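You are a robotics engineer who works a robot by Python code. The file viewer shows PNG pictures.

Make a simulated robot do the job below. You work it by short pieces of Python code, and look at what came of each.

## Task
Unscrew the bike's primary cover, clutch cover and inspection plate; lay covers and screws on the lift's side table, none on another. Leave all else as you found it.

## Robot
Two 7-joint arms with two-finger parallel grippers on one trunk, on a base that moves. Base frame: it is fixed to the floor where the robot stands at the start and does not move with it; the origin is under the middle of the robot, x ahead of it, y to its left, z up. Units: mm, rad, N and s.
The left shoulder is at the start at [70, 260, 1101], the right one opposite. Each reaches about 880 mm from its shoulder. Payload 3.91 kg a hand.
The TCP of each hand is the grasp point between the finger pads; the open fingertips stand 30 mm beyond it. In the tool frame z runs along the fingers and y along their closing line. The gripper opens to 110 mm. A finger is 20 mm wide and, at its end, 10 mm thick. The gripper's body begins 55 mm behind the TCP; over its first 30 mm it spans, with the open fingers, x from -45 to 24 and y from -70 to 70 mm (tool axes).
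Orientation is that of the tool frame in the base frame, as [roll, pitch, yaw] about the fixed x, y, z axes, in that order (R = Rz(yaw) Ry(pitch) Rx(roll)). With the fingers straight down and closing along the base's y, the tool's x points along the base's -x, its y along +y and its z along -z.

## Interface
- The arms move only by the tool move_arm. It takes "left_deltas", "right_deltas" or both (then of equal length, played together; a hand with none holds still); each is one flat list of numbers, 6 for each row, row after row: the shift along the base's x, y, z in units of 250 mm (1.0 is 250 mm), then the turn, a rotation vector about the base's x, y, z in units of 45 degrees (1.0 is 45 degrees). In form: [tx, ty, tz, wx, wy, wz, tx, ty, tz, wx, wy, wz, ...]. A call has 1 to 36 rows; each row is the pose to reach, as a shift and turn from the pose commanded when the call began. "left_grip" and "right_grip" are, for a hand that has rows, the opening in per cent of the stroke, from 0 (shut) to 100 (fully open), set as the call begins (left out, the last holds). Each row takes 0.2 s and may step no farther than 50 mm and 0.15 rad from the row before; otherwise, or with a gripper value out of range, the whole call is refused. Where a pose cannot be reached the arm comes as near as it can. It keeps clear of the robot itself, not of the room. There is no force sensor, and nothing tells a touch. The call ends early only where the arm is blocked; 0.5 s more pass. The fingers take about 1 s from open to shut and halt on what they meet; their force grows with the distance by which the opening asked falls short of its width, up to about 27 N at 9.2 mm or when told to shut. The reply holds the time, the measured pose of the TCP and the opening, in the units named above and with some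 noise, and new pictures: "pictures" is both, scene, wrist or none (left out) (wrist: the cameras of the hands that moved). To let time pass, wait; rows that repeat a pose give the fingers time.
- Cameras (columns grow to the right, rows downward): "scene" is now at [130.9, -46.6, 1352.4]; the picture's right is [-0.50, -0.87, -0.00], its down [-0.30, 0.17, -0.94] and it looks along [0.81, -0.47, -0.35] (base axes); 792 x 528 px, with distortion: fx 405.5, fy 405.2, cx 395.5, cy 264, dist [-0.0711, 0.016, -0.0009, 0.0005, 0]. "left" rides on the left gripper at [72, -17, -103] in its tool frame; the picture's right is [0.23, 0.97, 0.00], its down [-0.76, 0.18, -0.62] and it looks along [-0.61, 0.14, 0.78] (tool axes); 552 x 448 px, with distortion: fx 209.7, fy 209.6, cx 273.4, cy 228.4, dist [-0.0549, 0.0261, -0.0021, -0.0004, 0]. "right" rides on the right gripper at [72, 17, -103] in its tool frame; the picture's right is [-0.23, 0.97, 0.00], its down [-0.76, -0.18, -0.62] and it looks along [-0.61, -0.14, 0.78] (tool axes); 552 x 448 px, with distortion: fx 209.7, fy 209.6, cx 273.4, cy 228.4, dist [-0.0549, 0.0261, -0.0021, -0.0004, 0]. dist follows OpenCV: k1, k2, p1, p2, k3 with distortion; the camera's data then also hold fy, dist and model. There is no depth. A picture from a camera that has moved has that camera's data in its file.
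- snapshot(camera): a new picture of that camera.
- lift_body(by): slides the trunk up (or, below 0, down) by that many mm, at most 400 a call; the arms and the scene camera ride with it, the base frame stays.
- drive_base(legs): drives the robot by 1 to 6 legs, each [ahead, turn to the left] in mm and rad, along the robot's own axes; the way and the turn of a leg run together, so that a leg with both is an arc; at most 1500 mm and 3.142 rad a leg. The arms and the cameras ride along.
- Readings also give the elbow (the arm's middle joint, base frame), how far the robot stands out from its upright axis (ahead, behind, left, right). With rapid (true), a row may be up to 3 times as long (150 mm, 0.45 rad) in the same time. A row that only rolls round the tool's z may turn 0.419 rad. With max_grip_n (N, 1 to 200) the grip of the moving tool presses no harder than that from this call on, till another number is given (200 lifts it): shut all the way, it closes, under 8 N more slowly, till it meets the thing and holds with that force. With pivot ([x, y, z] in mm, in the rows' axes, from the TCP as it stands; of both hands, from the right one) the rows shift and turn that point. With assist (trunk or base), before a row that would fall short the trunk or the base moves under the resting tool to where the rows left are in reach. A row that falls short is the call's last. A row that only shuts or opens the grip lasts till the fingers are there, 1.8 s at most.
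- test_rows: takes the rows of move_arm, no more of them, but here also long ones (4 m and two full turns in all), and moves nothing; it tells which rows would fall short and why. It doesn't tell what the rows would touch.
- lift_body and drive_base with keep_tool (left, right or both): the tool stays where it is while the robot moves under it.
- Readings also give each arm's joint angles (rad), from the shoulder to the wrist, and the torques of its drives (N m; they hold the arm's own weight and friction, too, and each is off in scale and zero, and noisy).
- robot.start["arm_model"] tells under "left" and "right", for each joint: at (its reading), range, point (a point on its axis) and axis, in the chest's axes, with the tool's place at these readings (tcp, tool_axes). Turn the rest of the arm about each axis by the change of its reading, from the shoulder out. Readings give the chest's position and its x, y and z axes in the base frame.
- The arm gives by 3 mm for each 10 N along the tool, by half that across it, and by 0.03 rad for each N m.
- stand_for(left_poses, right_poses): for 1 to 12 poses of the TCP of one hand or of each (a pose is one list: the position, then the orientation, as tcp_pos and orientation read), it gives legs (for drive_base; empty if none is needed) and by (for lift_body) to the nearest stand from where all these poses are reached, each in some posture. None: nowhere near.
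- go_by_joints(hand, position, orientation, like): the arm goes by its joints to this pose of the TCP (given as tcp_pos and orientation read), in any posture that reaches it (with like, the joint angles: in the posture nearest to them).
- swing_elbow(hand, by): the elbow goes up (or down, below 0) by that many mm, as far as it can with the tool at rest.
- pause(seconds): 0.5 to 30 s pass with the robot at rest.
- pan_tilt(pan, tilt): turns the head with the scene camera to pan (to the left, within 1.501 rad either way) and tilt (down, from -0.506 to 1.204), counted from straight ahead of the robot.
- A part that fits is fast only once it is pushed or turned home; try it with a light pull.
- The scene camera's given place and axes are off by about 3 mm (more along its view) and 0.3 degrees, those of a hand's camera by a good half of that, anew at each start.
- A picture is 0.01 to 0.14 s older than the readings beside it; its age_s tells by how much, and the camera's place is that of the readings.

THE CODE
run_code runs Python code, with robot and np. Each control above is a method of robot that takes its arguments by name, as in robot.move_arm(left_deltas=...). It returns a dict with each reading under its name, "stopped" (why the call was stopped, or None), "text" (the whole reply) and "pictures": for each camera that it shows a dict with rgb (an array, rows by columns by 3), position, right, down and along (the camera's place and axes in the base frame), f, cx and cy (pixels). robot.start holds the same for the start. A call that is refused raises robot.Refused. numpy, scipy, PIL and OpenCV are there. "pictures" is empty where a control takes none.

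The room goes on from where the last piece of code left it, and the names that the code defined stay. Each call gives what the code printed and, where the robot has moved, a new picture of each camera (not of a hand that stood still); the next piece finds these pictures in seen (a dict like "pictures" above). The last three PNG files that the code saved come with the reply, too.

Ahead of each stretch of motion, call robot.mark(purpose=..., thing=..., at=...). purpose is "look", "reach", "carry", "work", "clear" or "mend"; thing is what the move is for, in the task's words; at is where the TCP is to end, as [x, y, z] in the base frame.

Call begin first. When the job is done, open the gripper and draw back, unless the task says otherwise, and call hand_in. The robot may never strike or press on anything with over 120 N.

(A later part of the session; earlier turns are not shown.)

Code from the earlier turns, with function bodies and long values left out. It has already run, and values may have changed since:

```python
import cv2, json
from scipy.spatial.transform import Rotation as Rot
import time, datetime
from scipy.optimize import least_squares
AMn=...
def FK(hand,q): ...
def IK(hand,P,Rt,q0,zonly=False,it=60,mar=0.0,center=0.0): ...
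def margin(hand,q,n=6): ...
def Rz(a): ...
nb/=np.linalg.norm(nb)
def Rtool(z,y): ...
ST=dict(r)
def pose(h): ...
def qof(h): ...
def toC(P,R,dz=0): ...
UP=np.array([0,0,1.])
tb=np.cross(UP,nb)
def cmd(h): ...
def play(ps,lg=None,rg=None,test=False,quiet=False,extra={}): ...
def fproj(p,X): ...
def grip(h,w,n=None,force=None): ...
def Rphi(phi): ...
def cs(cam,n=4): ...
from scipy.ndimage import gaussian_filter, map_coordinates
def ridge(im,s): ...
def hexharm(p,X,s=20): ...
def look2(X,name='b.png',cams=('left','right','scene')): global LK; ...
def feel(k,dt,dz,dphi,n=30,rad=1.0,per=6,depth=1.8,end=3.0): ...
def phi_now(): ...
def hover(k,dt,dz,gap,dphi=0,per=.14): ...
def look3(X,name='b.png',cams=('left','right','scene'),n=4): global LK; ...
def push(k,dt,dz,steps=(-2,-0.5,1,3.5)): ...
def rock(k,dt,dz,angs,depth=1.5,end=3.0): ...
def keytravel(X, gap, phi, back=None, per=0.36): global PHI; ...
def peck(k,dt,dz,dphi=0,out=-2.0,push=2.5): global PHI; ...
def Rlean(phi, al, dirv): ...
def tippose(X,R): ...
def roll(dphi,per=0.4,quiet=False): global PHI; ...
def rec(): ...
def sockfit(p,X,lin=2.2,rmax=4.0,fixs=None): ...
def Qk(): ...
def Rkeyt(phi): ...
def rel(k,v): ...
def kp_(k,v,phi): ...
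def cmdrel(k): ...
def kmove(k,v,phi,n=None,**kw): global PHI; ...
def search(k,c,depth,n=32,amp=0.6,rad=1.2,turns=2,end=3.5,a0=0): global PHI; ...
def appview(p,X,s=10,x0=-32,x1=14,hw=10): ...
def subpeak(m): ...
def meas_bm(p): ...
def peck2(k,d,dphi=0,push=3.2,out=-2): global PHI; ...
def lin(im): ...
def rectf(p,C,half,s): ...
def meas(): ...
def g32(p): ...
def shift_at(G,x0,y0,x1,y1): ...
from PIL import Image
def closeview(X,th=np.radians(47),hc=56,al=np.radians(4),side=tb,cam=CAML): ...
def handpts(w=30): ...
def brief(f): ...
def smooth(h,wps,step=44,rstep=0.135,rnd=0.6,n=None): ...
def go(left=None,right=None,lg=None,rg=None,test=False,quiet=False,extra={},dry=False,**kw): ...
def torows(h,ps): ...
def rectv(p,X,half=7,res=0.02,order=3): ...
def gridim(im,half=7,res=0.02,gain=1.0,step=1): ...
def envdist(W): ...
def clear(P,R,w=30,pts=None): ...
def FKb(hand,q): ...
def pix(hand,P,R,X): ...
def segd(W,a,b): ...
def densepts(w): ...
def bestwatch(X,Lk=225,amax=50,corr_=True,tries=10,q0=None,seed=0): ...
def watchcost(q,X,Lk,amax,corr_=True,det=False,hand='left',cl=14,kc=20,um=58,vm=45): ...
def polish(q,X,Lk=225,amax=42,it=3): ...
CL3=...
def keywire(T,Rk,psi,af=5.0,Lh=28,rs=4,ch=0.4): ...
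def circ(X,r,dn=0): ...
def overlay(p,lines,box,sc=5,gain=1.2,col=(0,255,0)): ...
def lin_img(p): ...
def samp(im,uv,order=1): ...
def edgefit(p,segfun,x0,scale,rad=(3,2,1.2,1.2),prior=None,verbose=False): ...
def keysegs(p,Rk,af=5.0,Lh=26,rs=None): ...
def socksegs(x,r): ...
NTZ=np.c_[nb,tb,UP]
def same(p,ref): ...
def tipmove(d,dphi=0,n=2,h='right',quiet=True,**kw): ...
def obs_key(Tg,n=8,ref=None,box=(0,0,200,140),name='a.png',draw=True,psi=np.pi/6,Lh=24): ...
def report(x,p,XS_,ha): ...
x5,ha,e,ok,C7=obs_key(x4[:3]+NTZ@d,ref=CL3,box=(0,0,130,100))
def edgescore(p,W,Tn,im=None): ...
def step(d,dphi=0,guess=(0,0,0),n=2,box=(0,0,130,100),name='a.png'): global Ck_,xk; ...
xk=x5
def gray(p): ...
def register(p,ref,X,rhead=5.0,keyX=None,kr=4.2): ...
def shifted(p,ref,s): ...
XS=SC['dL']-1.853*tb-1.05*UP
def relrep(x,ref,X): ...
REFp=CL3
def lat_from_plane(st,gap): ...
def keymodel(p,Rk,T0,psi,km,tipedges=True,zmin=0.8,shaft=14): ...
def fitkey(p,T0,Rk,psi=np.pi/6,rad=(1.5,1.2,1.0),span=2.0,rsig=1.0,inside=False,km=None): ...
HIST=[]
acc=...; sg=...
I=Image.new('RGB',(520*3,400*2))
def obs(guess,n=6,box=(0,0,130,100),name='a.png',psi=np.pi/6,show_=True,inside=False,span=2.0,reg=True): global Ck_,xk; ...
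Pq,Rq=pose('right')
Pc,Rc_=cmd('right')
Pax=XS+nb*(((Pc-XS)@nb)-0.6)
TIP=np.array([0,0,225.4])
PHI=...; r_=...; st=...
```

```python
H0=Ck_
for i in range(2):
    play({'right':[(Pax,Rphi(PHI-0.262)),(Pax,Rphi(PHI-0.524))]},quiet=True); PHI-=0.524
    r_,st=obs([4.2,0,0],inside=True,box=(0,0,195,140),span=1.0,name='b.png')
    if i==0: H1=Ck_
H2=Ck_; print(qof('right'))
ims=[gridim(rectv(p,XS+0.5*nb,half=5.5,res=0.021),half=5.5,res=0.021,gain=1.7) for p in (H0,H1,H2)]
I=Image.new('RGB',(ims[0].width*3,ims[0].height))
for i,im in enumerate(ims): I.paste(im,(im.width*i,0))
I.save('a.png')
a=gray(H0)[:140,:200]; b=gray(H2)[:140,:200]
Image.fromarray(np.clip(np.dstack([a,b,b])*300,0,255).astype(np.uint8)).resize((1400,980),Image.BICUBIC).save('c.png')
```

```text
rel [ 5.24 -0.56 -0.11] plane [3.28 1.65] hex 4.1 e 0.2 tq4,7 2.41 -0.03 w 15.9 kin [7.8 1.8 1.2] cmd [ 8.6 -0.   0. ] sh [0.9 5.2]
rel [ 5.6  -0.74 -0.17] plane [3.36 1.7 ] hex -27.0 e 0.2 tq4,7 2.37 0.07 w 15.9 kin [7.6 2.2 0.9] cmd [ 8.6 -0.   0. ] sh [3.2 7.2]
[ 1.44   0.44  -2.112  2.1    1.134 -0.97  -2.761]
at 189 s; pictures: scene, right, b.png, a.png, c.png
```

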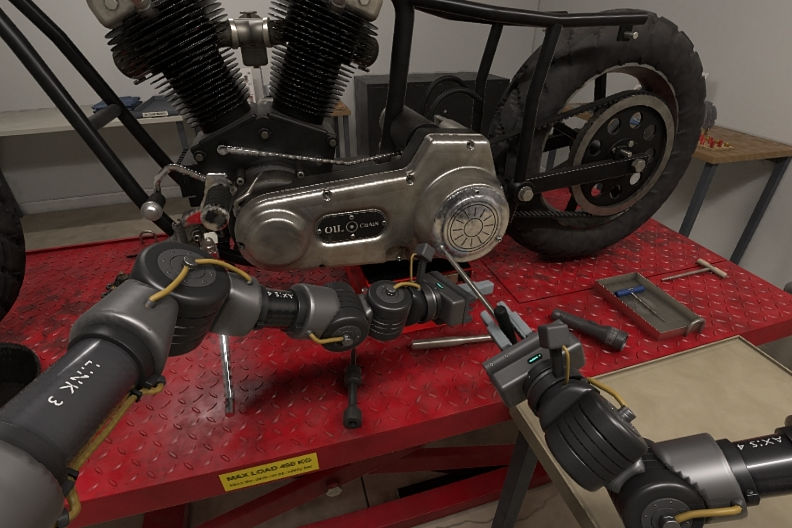

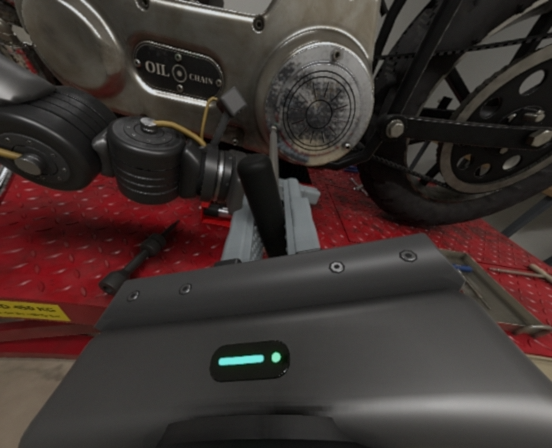

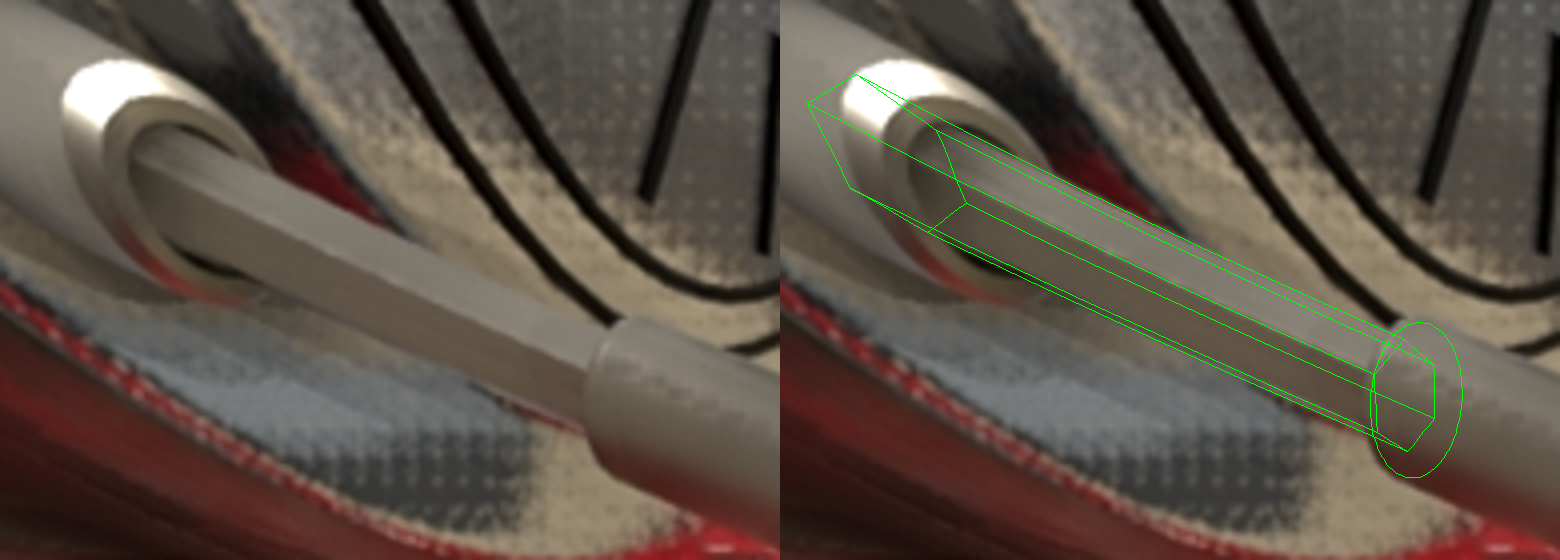

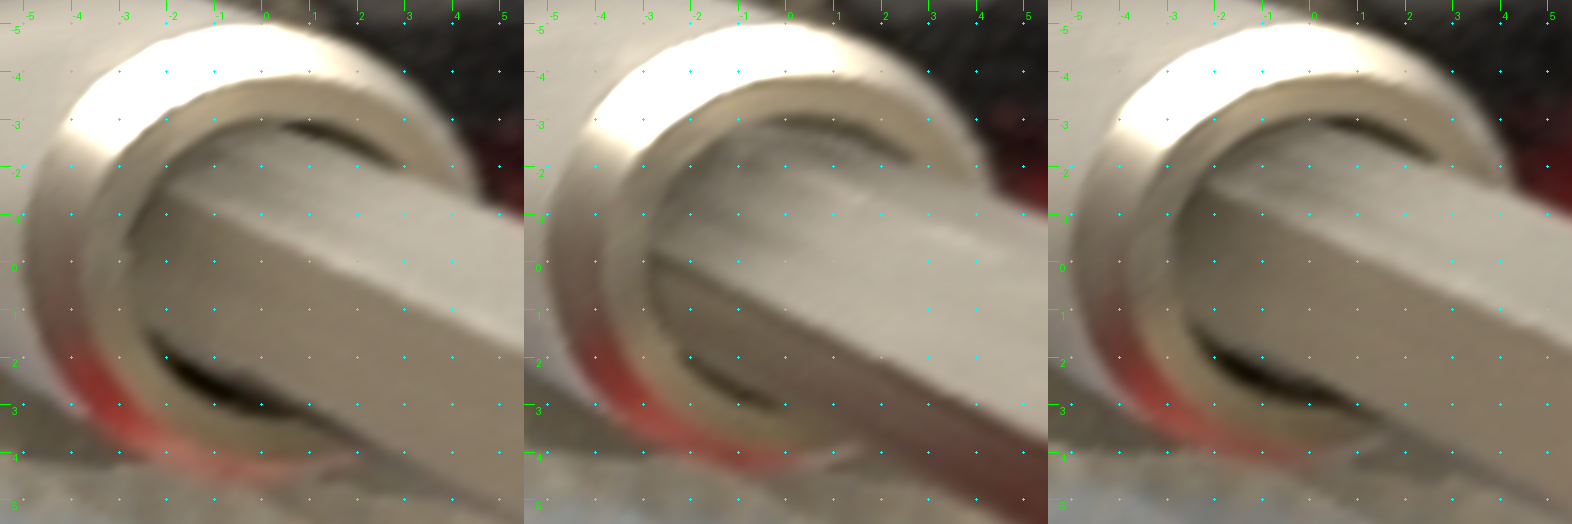

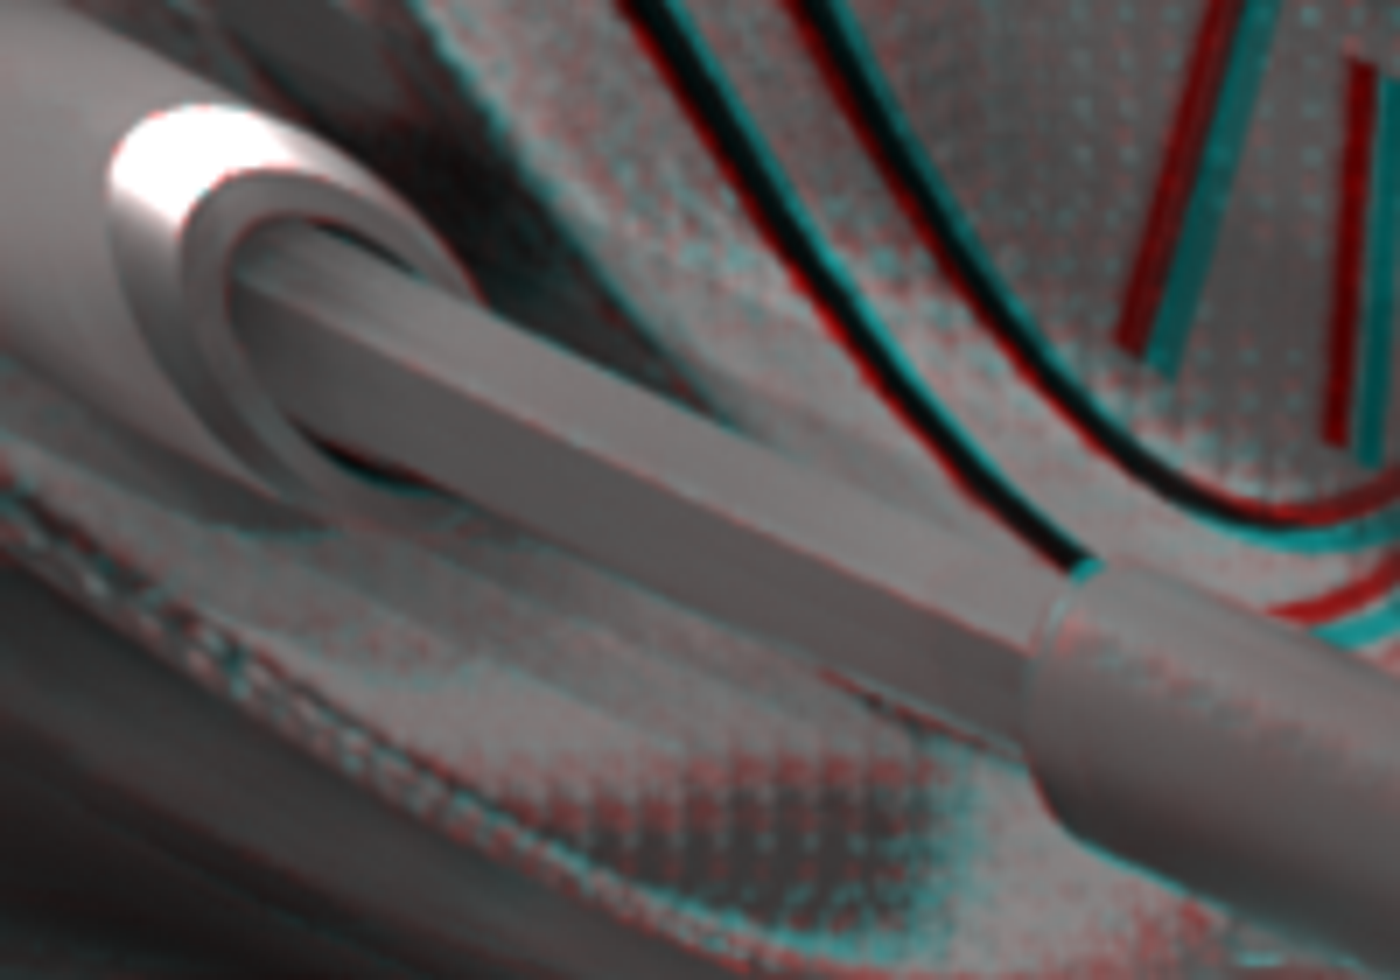

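```python
def campert(p,y):
    q=dict(p); Rm=Rot.from_rotvec(y[3:6]).as_matrix(); q['position']=np.array(p['position'])+y[:3]
    for k in('right','down','along'): q[k]=Rm@np.array(p[k])
    return q
def rays(p,uv):
    Kk=np.array([[p['f'],0,p['cx']],[0,p['fy'],p['cy']],[0,0,1.]])
    xy=cv2.undistortPointsIter(np.asarray(uv,float).reshape(-1,1,2),Kk,np.array(p['dist'],float),None,None,(3,40,1e-9)).reshape(-1,2)
    d=xy[:,:1]*np.array(p['right'])+xy[:,1:]*np.array(p['down'])+np.array(p['along']); return d/np.linalg.norm(d,axis=1)[:,None]
def onn(p,uv,n):
    d=rays(p,uv); C=np.array(p['position']); return C+d*((n-C@nb)/(d@nb))[:,None]
ref=CL3; g=gray(ref); yy,xx=np.mgrid[:448,:552]; uv=np.c_[xx.ravel(),yy.ravel()]
gm=np.hypot(*np.gradient(gaussian_filter(g,0.8))).ravel()
sel1=(uv[:,0]>85)&(uv[:,0]<225)&(uv[:,1]>8)&(uv[:,1]<np.minimum(88,0.62*uv[:,0]-22))&(gm>0.04)
sel2=(uv[:,0]>360)&(uv[:,0]<540)&(uv[:,1]>35)&(uv[:,1]<150)&(gm>0.04)
W=np.r_[onn(ref,uv[sel1],767.2),np.array(ref['position'])+rays(ref,uv[sel2])*2000]; a=gaussian_filter(g,0.8).ravel(); av=np.r_[a[sel1],a[sel2]]
def camfit(p,y0=np.zeros(6)):
    y=y0
    for sg in(2.5,0.8):
        b=gaussian_filter(gray(p),sg); a=gaussian_filter(g,sg).ravel(); av=np.r_[a[sel1],a[sel2]]
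        def f(y):
            q=fproj(campert(ref,y),W); return map_coordinates(b,[q[:,1],q[:,0]],order=1,mode='nearest')-av
        y=least_squares(f,y,x_scale=[1,1,1,.01,.01,.01],loss='soft_l1',f_scale=0.03,diff_step=None).x
    return y
def unshift(p,s): return shifted(p,CL3,-np.array(s))
for nm,p,s in(('C7',C7,(0,0)),('H0',H0,(-2.8,2.9)),('H1',H1,(0.9,5.2)),('H2',H2,(3.2,7.2))):
    q=unshift(p,s); y=camfit(q); s2=register(q,CL3,XS); c=campert(ref,y)
    f=lambda dn:fproj(c,XS+dn[0]*nb+1.5*tb+1.5*UP)[0]-fproj(ref,XS+1.5*tb+1.5*UP)[0]-s2
    o=least_squares(f,[0.]); print(nm,y.round(3),s2.round(2),'head dn',o.x.round(2),o.fun.round(2))
```

```text
C7 [-0.493 -0.331  0.413 -0.    -0.001 -0.   ] [-2.96  1.96] head dn [-0.04] [ 0.08 -0.16]
H0 [-0.737 -0.24   0.557 -0.    -0.001 -0.   ] [-2.82  2.89] head dn [-0.1] [ 0.15 -0.3 ]
H1 [-0.558 -0.065  0.682 -0.    -0.001 -0.   ] [0.83 5.16] head dn [-0.35] [ 0.22 -0.44]
H2 [-0.414 -0.02   0.857 -0.    -0.001  0.   ] [3.18 7.17] head dn [-0.45] [ 0.25 -0.5 ]
at 189 s; pictures: none, as the robot has not moved
```

```python
print(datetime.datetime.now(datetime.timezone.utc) if hasattr(datetime,'timezone') else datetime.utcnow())
def holdpose(X,back=95,th=np.radians(54),side=tb):
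    z=nb*np.cos(th)-side*np.sin(th); x=nb*np.sin(th)+side*np.cos(th); R=np.c_[x,np.cross(z,x),z]
    return X-nb*back-z*8,R          # shaft 8 mm beyond the TCP
def pathcheck(ps,w,X=None,Lk=225):
    out=[]
    for P,R in ps:
        W=densepts(w)@R.T+P; D=envdist(W); k=min(D,key=lambda k:D[k].min())
        out.append((P.round().astype(int).tolist(),k,int(D[k].min()),None if X is None else int(segd(W,X,X-nb*Lk).min()-4.4)))
    return out
P0,R0=cmd('left'); Ph,Rh=holdpose(XS)
Rm=Rot.from_matrix([R0,Rh]).mean().as_matrix()
wl=[(P0+tb*70-nb*25,Rot.from_matrix([R0,R0,R0,Rh]).mean().as_matrix()),(Ph-Rh[:,2]*55-UP*12,Rot.from_matrix([R0,Rh,Rh,Rh,Rh,Rh]).mean().as_matrix()),(Ph-Rh[:,2]*35,Rh),(Ph,Rh)]
for o in pathcheck(go(left=wl,dry=True)['left'],30,XS): print(o)
r=go(left=wl,test=True); print(pix('left',Ph,Rh,XS))
```

```text
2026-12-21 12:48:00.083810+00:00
([764, -601, 911], 'derby', 34, 18)
([753, -577, 911], 'derby', 45, 32)
([743, -559, 913], 'derby', 55, 36)
([736, -553, 918], 'derby', 61, 31)
([730, -550, 924], 'derby', 66, 24)
([723, -547, 930], 'derby', 72, 15)
([717, -544, 937], 'derby', 78, 8)
([710, -541, 943], 'derby', 84, 7)
([704, -538, 949], 'derby', 91, 5)
([698, -535, 955], 'derby', 98, 7)
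([693, -533, 961], 'derby', 103, 12)
([696, -537, 968], 'derby', 100, 10)
([707, -549, 973], 'derby', 90, 8)
([727, -572, 975], 'derby', 72, 10)
every row is in reach
[[301.189  64.224]]
at 189 s; pictures: scene
```

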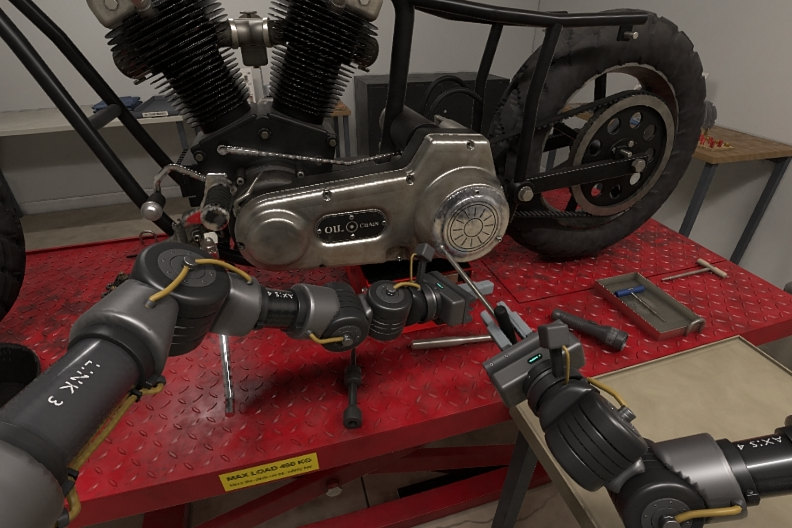

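```python
wl=[(P0+tb*80-nb*25,Rot.from_matrix([R0,R0,R0,Rh]).mean().as_matrix()),(Ph-Rh[:,2]*68-UP*14+tb*5,Rot.from_matrix([R0,Rh,Rh,Rh,Rh,Rh]).mean().as_matrix()),(Ph-Rh[:,2]*45,Rh),(Ph,Rh)]
print([o[3] for o in pathcheck(go(left=wl,dry=True)['left'],30,XS)])
robot.mark(purpose='reach',thing='shaft of the key, to steady it',at=[float(v) for v in Ph])
go(left=wl,lg=30)
L5=cs('left',6); Image.fromarray(L5['rgb']).resize((1104,896),Image.LANCZOS).save('a.png')
overlay(L5,keywire(XS+nb*4,Rphi(PHI),np.pi/6,ch=0,Lh=28,rs=4.34)+[circ(XS,4.34,-z) for z in(60,80,95,110)],(200,30,400,280),4).save('b.png')
```

```text
[19, 39, 39, 31, 24, 18, 17, 18, 19, 23, 26, 19, 10, 10]
left t 192.3 pos [ 728.6 -571.6  973.2] err [ 2.   0.5 -1.6] rot err [-0.     0.002 -0.003] w 30.1 q [ 1.32  0.42 -1.72  1.73  0.5  -0.8  -0.38]
at 192 s; pictures: scene, left, a.png, b.png
```

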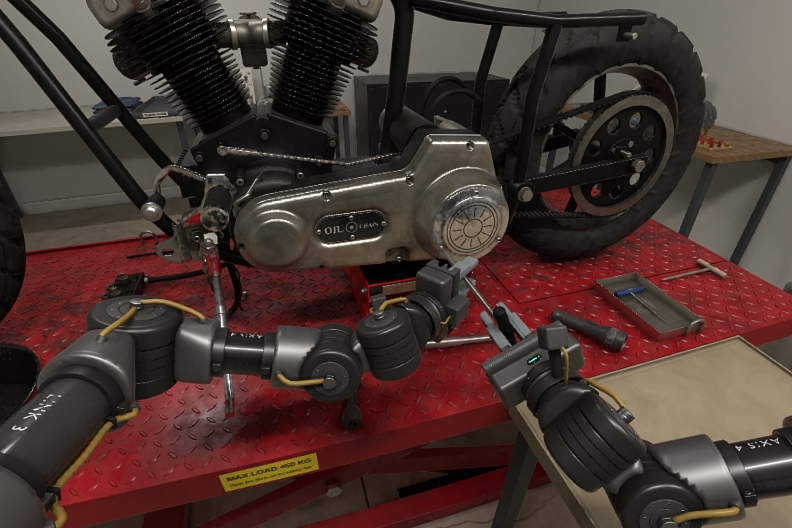

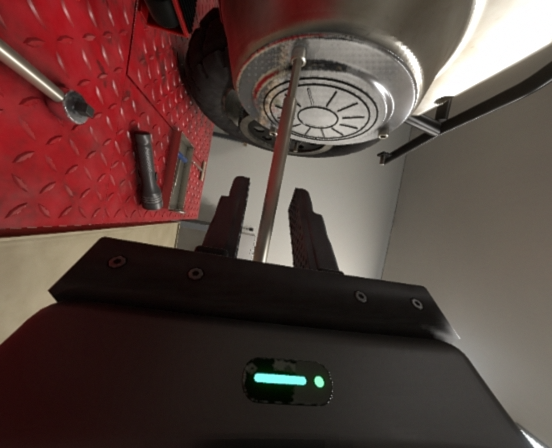

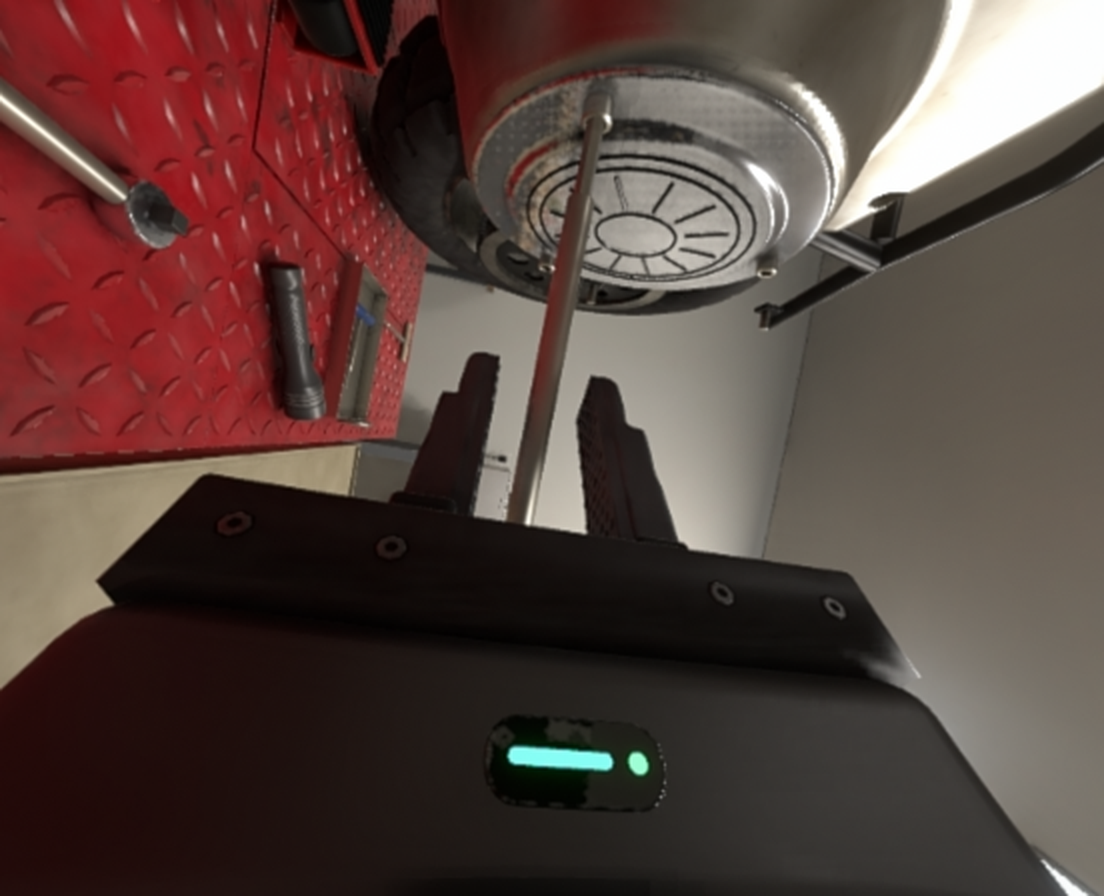

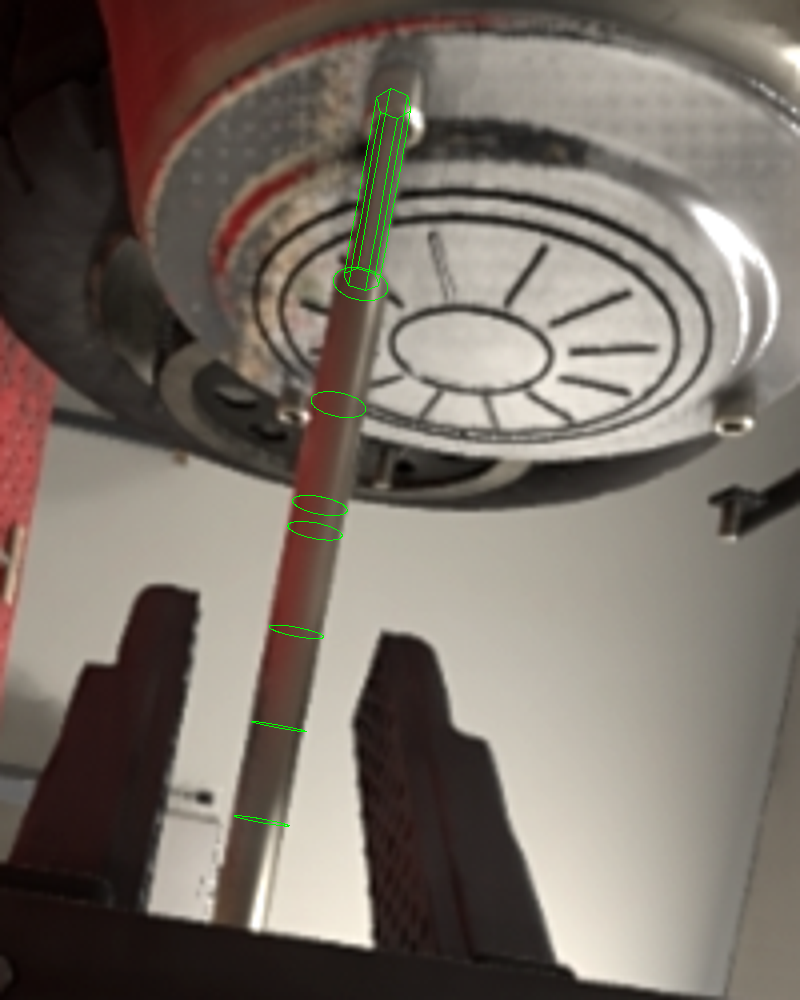

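```python
def sweepclear(P,R,X,w=10,Lk=221):
    W=densepts(w)@R.T+P; back=(X-W)@nb; rad=np.hypot((W-X)@tb,W[:,2]-X[2]); out=1e9
    for b0,b1,r in((Lk-30,Lk,66),(Lk,Lk+55,74),(Lk+55,Lk+88,86),(Lk+88,Lk+140,108)):
        d=np.c_[np.maximum(b0-back,back-b1),rad-r]; out=min(out,(np.linalg.norm(np.maximum(d,0),axis=1)+np.minimum(d.max(1),0)).min())
    return round(out,1)
print(sweepclear(Ph,Rh,XS))
Ph,Rh=holdpose(XS,back=68,th=np.radians(60)); Ph=Ph+UP*0.8
print(sweepclear(Ph,Rh,XS),clear(Ph,Rh))
go(left=[(Ph,Rh)],lg=16,n=3)
grip('left',0,force=4)
print(ST['right_elbow'],ST["right joints allow a turn about the tool's z of"])
```

```text
-9.2
24.0 (47.0, 'derby')
left t 193.2 pos [ 755.2 -569.   975.3] err [ 1.1 -0.  -0.3] rot err [-0.003  0.003  0.001] w 16.1 q [ 1.34  0.47 -1.7   1.64  0.37 -0.58 -0.26]
left t 194.8 pos [ 754.8 -570.5  974.3] err [ 0.7 -1.5 -1.3] rot err [ 0.002 -0.001 -0.002] w 8.2 q [ 1.34  0.47 -1.7   1.64  0.37 -0.58 -0.26]
Traceback (most recent call last):
  File "code134", line 12, in <module>
    print(ST['right_elbow'],ST["right joints allow a turn about the tool's z of"])
                            ~~^^^^^^^^^^^^^^^^^^^^^^^^^^^^^^^^^^^^^^^^^^^^^^^^^^^
KeyError: "right joints allow a turn about the tool's z of"
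at 195 s; pictures: scene, left
```

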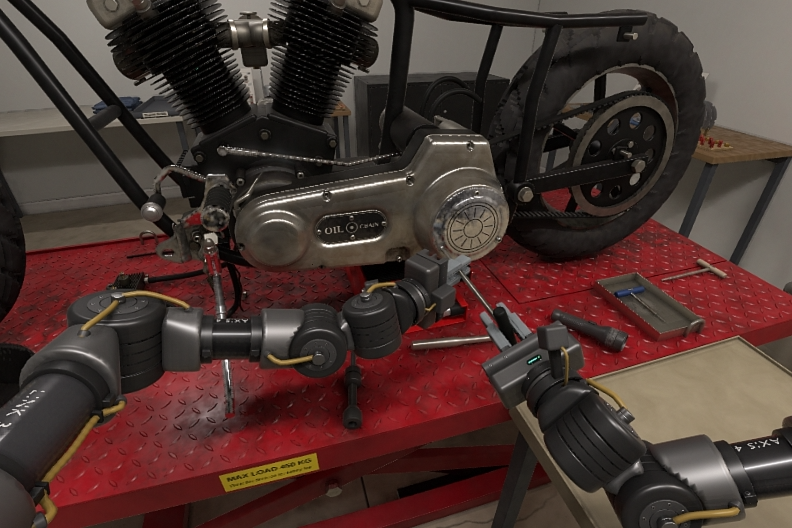

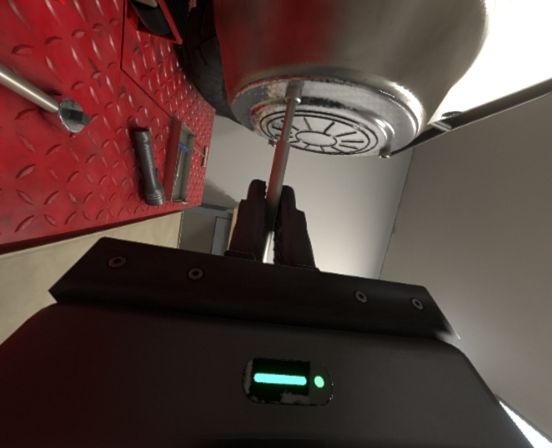

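```python
print(ST['right_elbow'],ST['chest position'],qof('right'),AMn['right']['rg'].T)
def jac(hand,q):
    P,R,pts,axs=FK(hand,q); return np.r_[np.cross(axs,P-pts).T,axs.T*1.0]
def nullfam(hand,q,n=40,ds=0.05):
    out=[]
    for sg in(1,-1):
        qq=q.copy(); P0_,R0_,_,_=FK(hand,q); prev=None; seq=[]
        for i in range(n):
            J=jac(hand,qq); v=np.linalg.svd(J)[2][-1]
            if prev is None: v=v*sg*np.sign(v[2])
            elif v@prev<0: v=-v
            prev=v; qq=qq+ds*v
            for _ in range(2):
                P,R,_,_=FK(hand,qq); qq=qq+np.linalg.pinv(jac(hand,qq))@np.r_[P0_-P,Rot.from_matrix(R0_@R.T).as_rotvec()]
            if margin(hand,qq)<0: break
            seq.append(qq.copy())
        out=seq[::-1]+[q] if sg==1 else out+seq
    return out
for q in nullfam('right',qof('right'))[::4]: print(q.round(2),FKb('right',q)[2][3].round())
```

```text
[318.5, -854.6, 1041.0] [82.5, -329.8, 1104.0] [ 1.433  0.436 -2.11   2.098  1.143 -0.97  -2.77 ] [[-1.152 -0.401 -2.566  0.035 -1.466 -2.007 -3.002]
 [ 2.967  2.566  2.566  2.513  1.466  2.007  3.002]]
[ 0.52  0.26 -0.74  2.13  0.16 -0.86 -3.17] [ 209. -746.  794.]
[ 0.6   0.33 -0.87  2.12  0.26 -0.86 -3.12] [ 216. -774.  813.]
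[ 0.68  0.39 -1.    2.12  0.37 -0.87 -3.08] [ 225. -798.  834.]
[ 0.77  0.44 -1.13  2.12  0.47 -0.88 -3.04] [ 234. -818.  858.]
[ 0.86  0.47 -1.27  2.12  0.57 -0.88 -3.  ] [ 245. -834.  882.]
[ 0.96  0.5  -1.41  2.12  0.66 -0.89 -2.96] [ 256. -847.  907.]
[ 1.05  0.51 -1.55  2.11  0.76 -0.91 -2.92] [ 268. -856.  933.]
[ 1.15  0.51 -1.69  2.11  0.85 -0.92 -2.88] [ 280. -861.  960.]
[ 1.25  0.49 -1.83  2.11  0.95 -0.93 -2.84] [ 293. -863.  987.]
[ 1.34  0.47 -1.97  2.1   1.04 -0.95 -2.81] [ 306. -861. 1013.]
[ 1.43  0.44 -2.11  2.1   1.14 -0.97 -2.77] [ 320. -855. 1040.]
[ 1.52  0.39 -2.25  2.09  1.25 -0.99 -2.73] [ 334. -844. 1065.]
[ 1.59  0.33 -2.38  2.09  1.35 -1.01 -2.7 ] [ 348. -830. 1090.]
at 195 s; pictures: none, as the robot has not moved
```

```python
Ls0=cs('left',6)
def rollrows(P0,P1,ph0,ph1,hold=0,per=0.41):
    n=int(np.ceil(abs(ph1-ph0)/per)); return [(P0,Rphi(ph0))]*hold+[(P1,Rphi(ph0+(ph1-ph0)*i/n)) for i in range(1,n+1)]
robot.mark(purpose='work',thing='unscrew clutch cover screw',at=[float(v) for v in Pax])
Pax=Pax-nb*1.0
play({'right':[(Pax,Rphi(PHI))]*4+rollrows(Pax,Pax,PHI,PHI+2.8)},rg=110); PHI+=2.8
print(ST['right_elbow'])
```

```text
right t 197.4 pos [ 609.2 -589.6  973.3] err [-0.5  0.4 -1.5] rot err [ 0.008  0.002 -0.006] w 109.6 q [ 1.18  0.5  -1.73  2.11  0.89 -0.93 -0.07]
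[284.3, -863.0, 965.1]
at 197 s; pictures: scene, right
```

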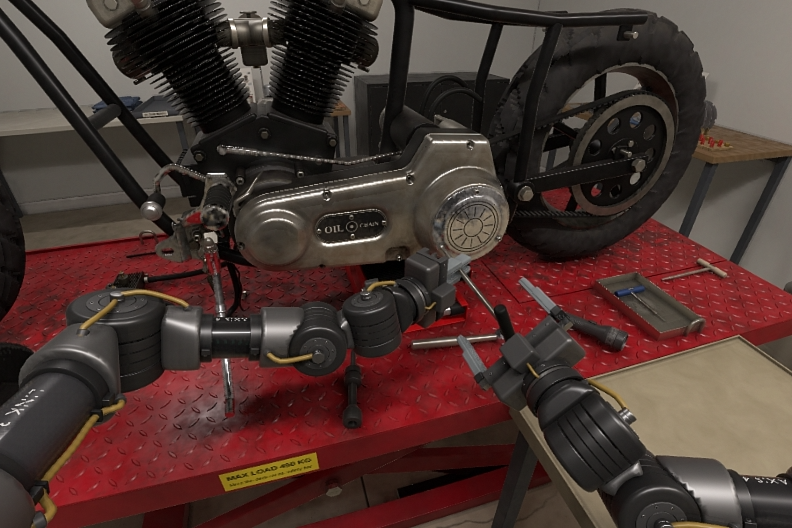

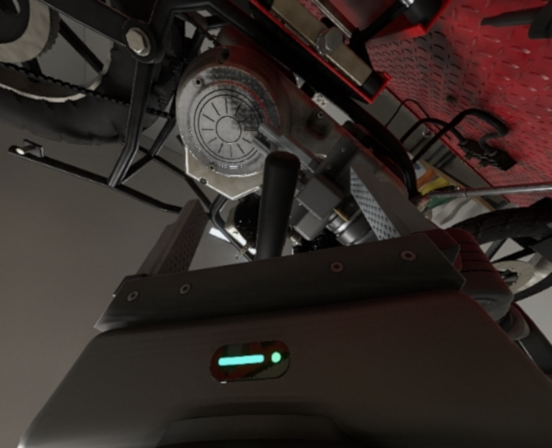

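```python
play({'right':rollrows(Pax,Pax,PHI,5.15)}); PHI=5.15; print(ST['right_elbow'])
grip('right',0)
R6=cs('right',3); Image.fromarray(R6['rgb']).save('b.png')
Pax=Pax+nb*1.0
play({'right':[(Pax,Rphi(PHI))]+rollrows(Pax,Pax,PHI,-0.55)}); PHI=-0.55; print(ST['right_elbow'],ST['right_joint torques'],ST['left_gripper_width'])
Ls1=cs('left',6)
def pair(ps,box,sc,gain=1.2,name='a.png'):
    ims=[overlay(p,[],box,sc,gain=gain) for p in ps]; I=Image.new('RGB',(sum(i.width for i in ims),ims[0].height)); x=0
    for im in ims: I.paste(im,(x,0)); x+=im.width
    I.save(name)
pair([Ls0,Ls1],(260,65,330,150),9)
```

```text
right t 199.3 pos [ 608.7 -588.5  974.7] err [-1.   1.5 -0.1] rot err [ 0.008  0.003 -0.   ] w 109.6 q [ 0.94  0.49 -1.38  2.12  0.64 -0.91  2.63]
[251.7, -845.3, 901.7]
right t 200.9 pos [ 610.2 -589.   975.7] err [0.5 1.  0.9] rot err [ 0.006  0.004 -0.   ] w 15.7 q [ 0.94  0.49 -1.37  2.12  0.63 -0.91  2.64]
right t 204.4 pos [ 607.3 -589.2  974.7] err [-3.4  0.7 -0.1] rot err [ 0.001 -0.003  0.   ] w 15.7 q [ 1.46  0.43 -2.14  2.1   1.16 -0.98 -2.87]
[322.5, -857.0, 1042.9] [22.63, 0.55, 7.59, 1.76, 1.33, 0.83, 0.04] 8.5
at 204 s; pictures: scene, right, b.png, a.png
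```

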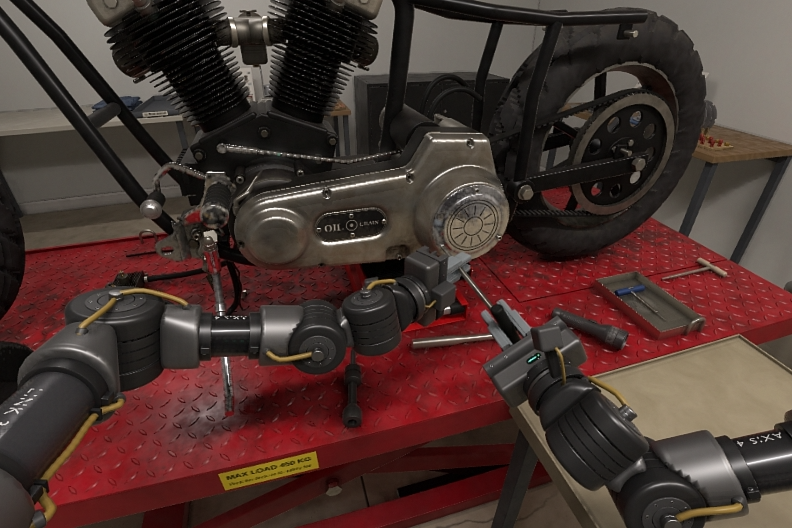

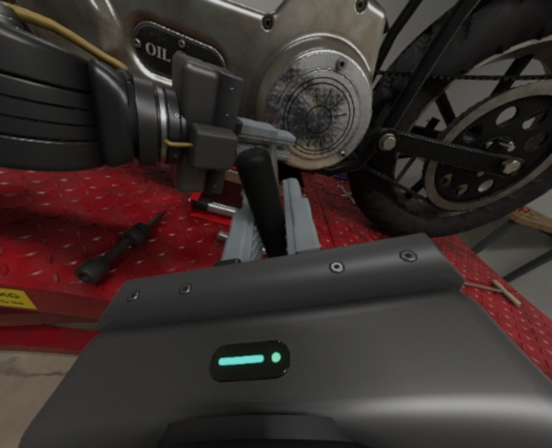

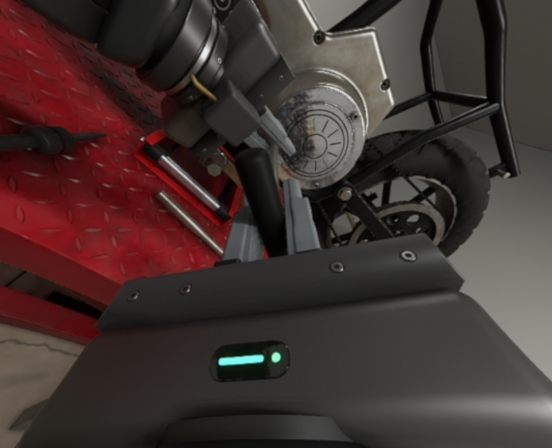

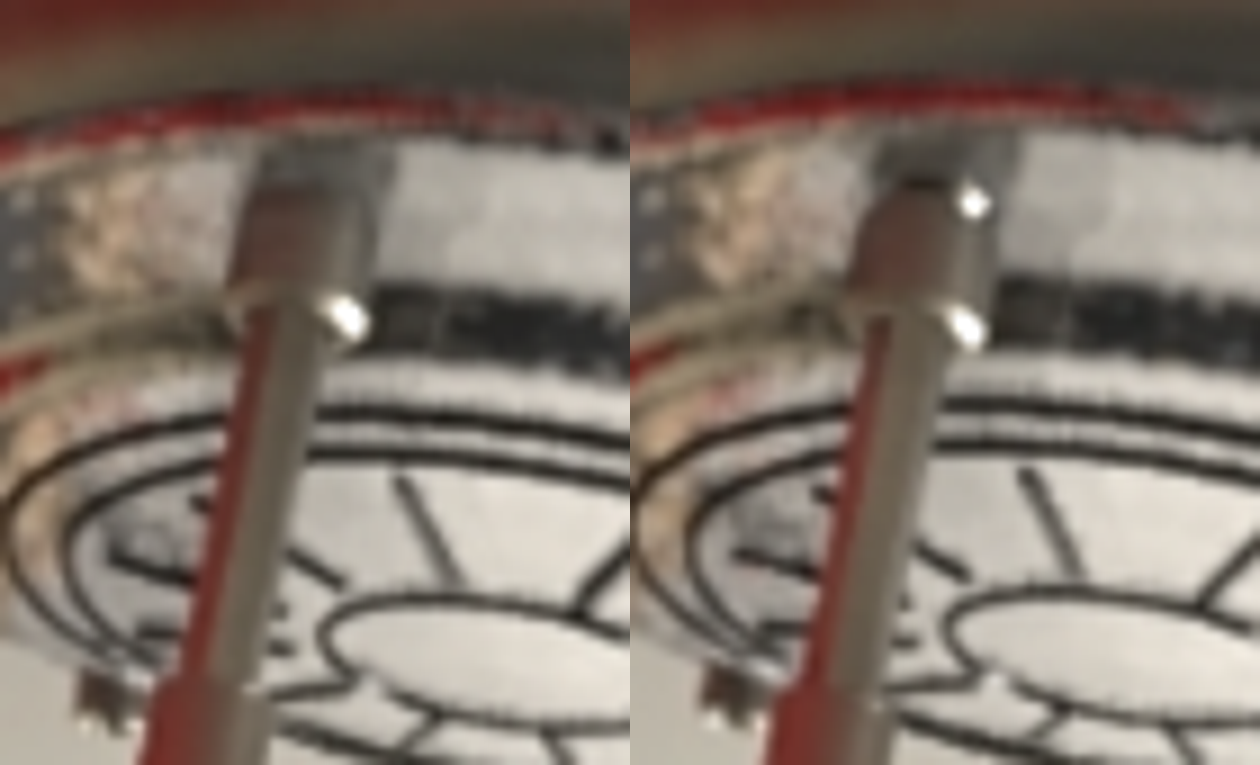

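```python
def track(ref,p,uv,half=(7,5),guess=(0,0),rng_=4):
    a=gaussian_filter(gray(ref),0.5); b=gaussian_filter(gray(p),0.5)
    ys,xs_=np.mgrid[-half[1]:half[1]+1,-half[0]:half[0]+1]; ys=ys.ravel()+uv[1]; xs_=xs_.ravel()+uv[0]
    av=map_coordinates(a,[ys,xs_],order=1); av=(av-av.mean())/av.std()
    def f(s):
        bv=map_coordinates(b,[ys+s[1],xs_+s[0]],order=1,mode='nearest'); return (bv-bv.mean())/(bv.std()+1e-6)-av
    best=min(([guess[0]+dx,guess[1]+dy] for dx in np.arange(-rng_,rng_+.1,0.5) for dy in np.arange(-rng_,rng_+.1,0.5)),key=lambda s:(f(s)**2).sum())
    s=least_squares(f,np.array(best)+0.01,diff_step=None); return s.x,np.mean(s.fun**2)
def headout(ref,p,X,bg,guess=0,half=(9,4)):
    sb,eb=track(ref,p,bg,half=(16,12))
    u0=fproj(ref,X)[0]; g=fproj(ref,X-nb*guess)[0]-u0+sb
    sh,eh=track(ref,p,u0,half=half,guess=g,rng_=2.5)
    o=least_squares(lambda d:fproj(ref,X-nb*d[0])[0]-u0+sb-sh,[guess]); return float(o.x[0]),round(eh,2),round(eb,2)
BG=np.array([315.,125.])
print(headout(Ls0,Ls1,XS,BG,1))
PH_HI,PH_LO=5.15,-0.55
def stroke(Pgrip,push=1.0,back=0.8):
    """open, wind back, close, turn; Pgrip = TCP at which the handle is taken"""
    global PHI
    P0=cmd('right')[0]
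    r=play({'right':[(Pgrip,Rphi(PHI))]*3+rollrows(Pgrip,Pgrip,PHI,PH_HI)},rg=110,quiet=True); PHI=PH_HI
    if r['stopped']: return False
    ez=ST['right_elbow'][2]
    P1=Pgrip+nb*push
    r=play({'right':[(Pgrip,Rphi(PHI))]*4+[(P1,Rphi(PHI))]+rollrows(P1,P1,PHI,PH_LO)},rg=0,quiet=True); PHI=PH_LO
    print('t',ST['time'],'elbow',round(ez),round(ST['right_elbow'][2]),'w',ST['right_gripper_width'],ST['left_gripper_width'],'j7',qof('right')[6],'tq4',ST['right_joint torques'][3],'lag',((cmd('right')[0]-pose('right')[0])@NTZ).round(1),end=' ')
    return not r['stopped']
out=1.0; P00=Pax-nb*1.0; t0=time.time(); LS=[Ls0,Ls1]
for i in range(3):
    if not stroke(P00-nb*(out+0.3)): break
    p=cs('left',4); LS.append(p); o=headout(Ls0,p,XS,BG,out+1); print(o); out=o[0]
print(time.time()-t0)
pair(LS[-3:],(260,65,330,150),7)
```

```text
(1.0256206061637405, np.float32(0.11), np.float32(0.03))
t 213.5 elbow 905 1048 w 15.9 8.7 j7 -2.871 tq4 1.04 lag [ 2.  -0.2  0.9] (2.213667792715684, np.float32(0.34), np.float32(0.04))
t 223.0 elbow 911 1049 w 16.0 8.6 j7 -2.883 tq4 0.69 lag [1.3 0.1 0.3] (3.7139505218477513, np.float32(0.56), np.float32(0.04))
t 232.2 elbow 901 1037 w 15.9 8.7 j7 -2.904 tq4 0.72 lag [ 2.8  0.6 -0.4] (5.324353172364189, np.float32(0.34), np.float32(0.07))
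31.611326456069946
at 232 s; pictures: scene, right, a.png
```

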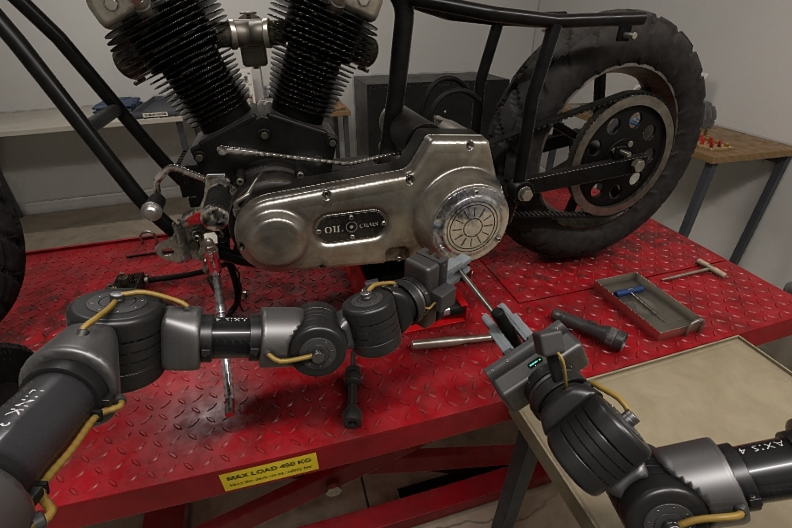

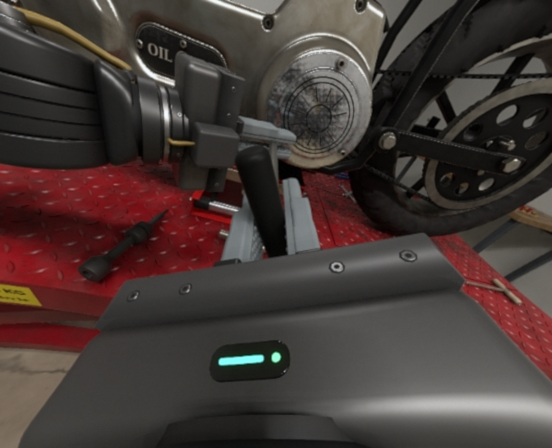

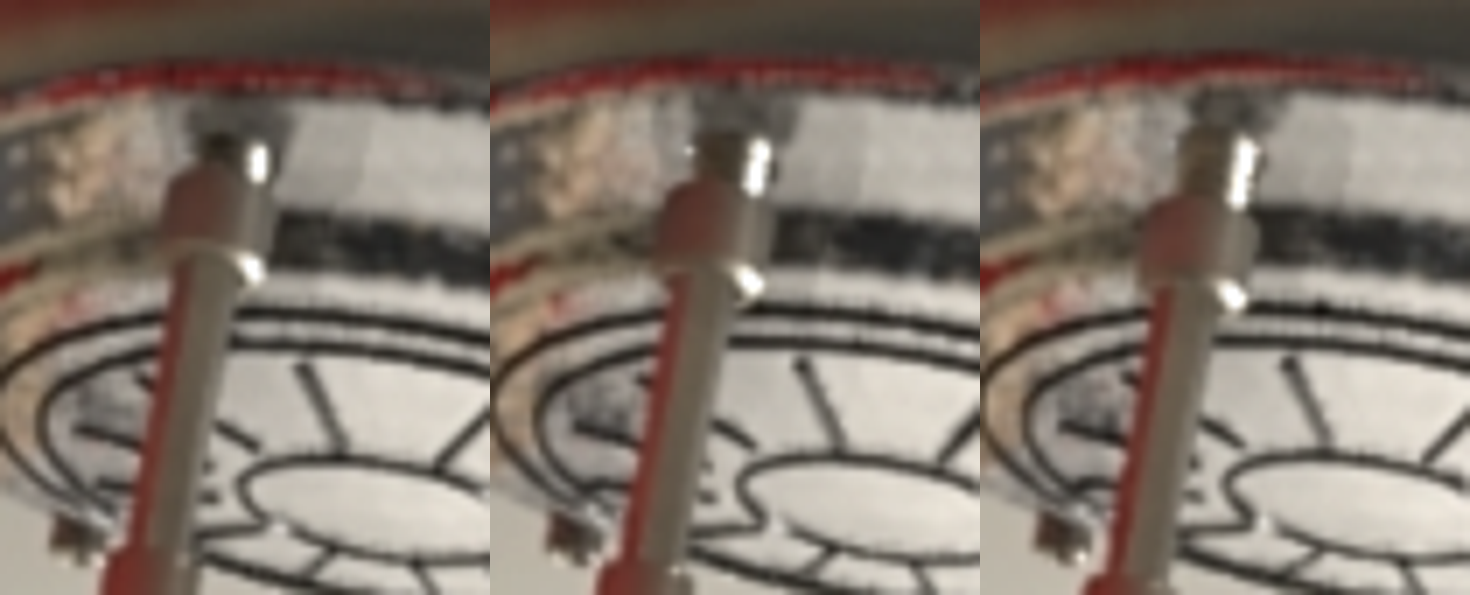

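```python
for i in range(3):
    if not stroke(P00-nb*(out+0.3)): break
    p=cs('left',4); LS.append(p); o=headout(LS[-2],p,XS-nb*out,BG,1.0); print(o); out+=o[0]
    if o[0]<0.7: break
print(out)
pair(LS[-3:],(260,65,330,150),7)
```

```text
t 241.4 elbow 912 1039 w 16.1 8.6 j7 -2.916 tq4 1.77 lag [ 3.8 -0.4  0.2] (0.9767331811736759, np.float32(0.21), np.float32(0.06))
t 250.5 elbow 916 1042 w 16.0 8.6 j7 -2.927 tq4 1.02 lag [2.8 0.2 0.3] (0.8936479973149714, np.float32(0.22), np.float32(0.03))
t 260.1 elbow 920 1042 w 16.0 8.7 j7 -2.922 tq4 2.07 lag [ 1.5 -0.1  1.2] (0.11623147217001781, np.float32(0.03), np.float32(0.03))
7.310965823022855
at 260 s; pictures: scene, a.png
```

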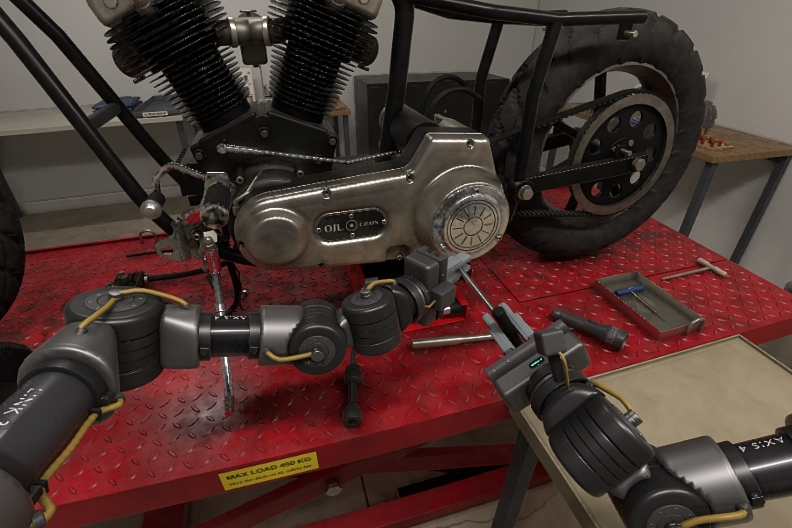

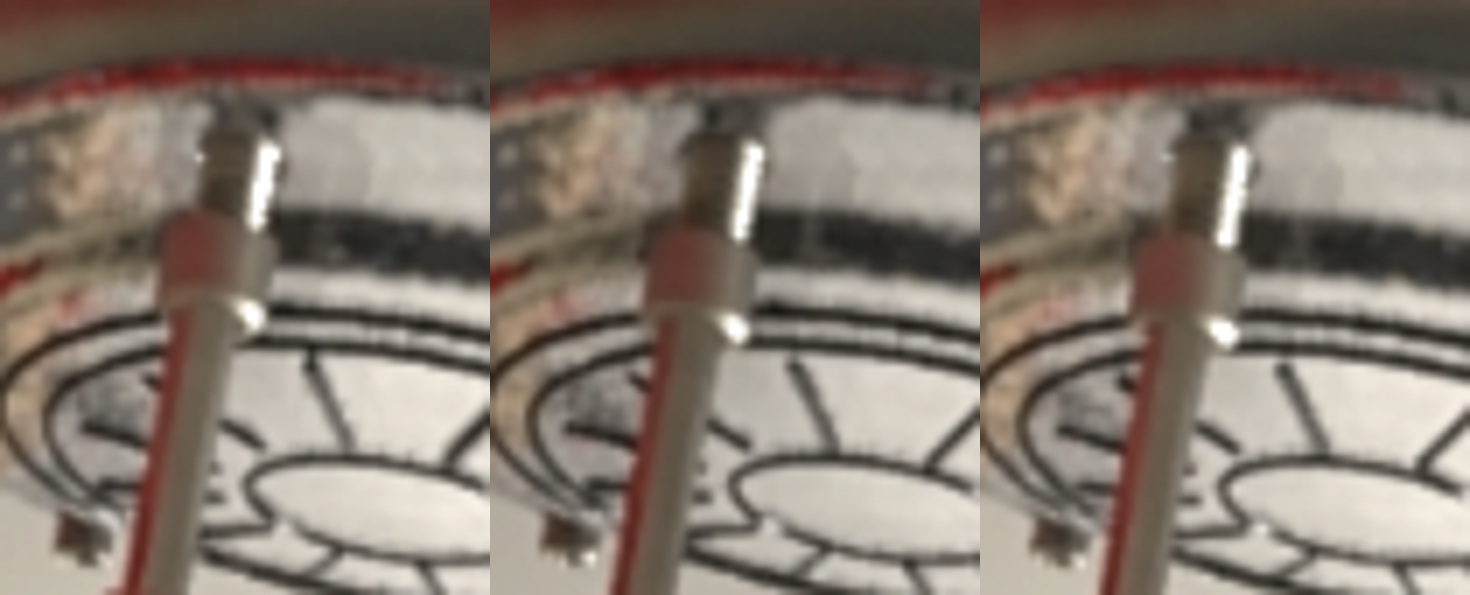

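```python
def reach(hand,P,R,q0=None,n=6):
    Pc,Rc_=toC(P,R); q=IK(hand,Pc,Rc_,qof(hand) if q0 is None else q0)
    if q is None: return None
    Pf,Rf,pts=FKb(hand,q)
    if np.linalg.norm(Pf-P)>2 or Rot.from_matrix(Rf@R.T).magnitude()>0.02: return None
    return q
for T in([600,-740],[500,-760],[400,-770],[300,-790],[500,-830]):
    row=[]
    for pit in(0.5,0.8,1.1,1.4):
        best=None
        for yaw in(-0.6,-1.0,-1.4,-1.8):
            z=np.array([np.cos(yaw)*np.cos(pit),np.sin(yaw)*np.cos(pit),-np.sin(pit)]); y=np.array([np.sin(yaw),-np.cos(yaw),0]); R=Rtool(z,y)
            if R[2,0]<0: R=R@Rz(np.pi)
            P=np.array([*T,748.])-z*25; q=reach('left',P,R,np.array([1,0,-1.5,1,0,0,-1.5]))
            if q is not None and (best is None or margin('left',q)>best[0]): best=(round(margin('left',q),2),yaw)
        row.append(best)
    print(T,row)
```

```text
[600, -740] [(np.float64(0.44), -1.4), (np.float64(0.32), -1.4), (np.float64(0.06), -1.4), None]
[500, -760] [(np.float64(0.37), -1.4), (np.float64(0.24), -1.8), (np.float64(0.03), -1.4), None]
[400, -770] [(np.float64(0.3), -1.8), (np.float64(0.17), -1.8), None, None]
[300, -790] [(np.float64(0.16), -1.8), (np.float64(0.02), -1.8), None, None]
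[500, -830] [(np.float64(0.16), -1.4), (np.float64(0.01), -1.4), None, None]
at 260 s; pictures: none, as the robot has not moved
```

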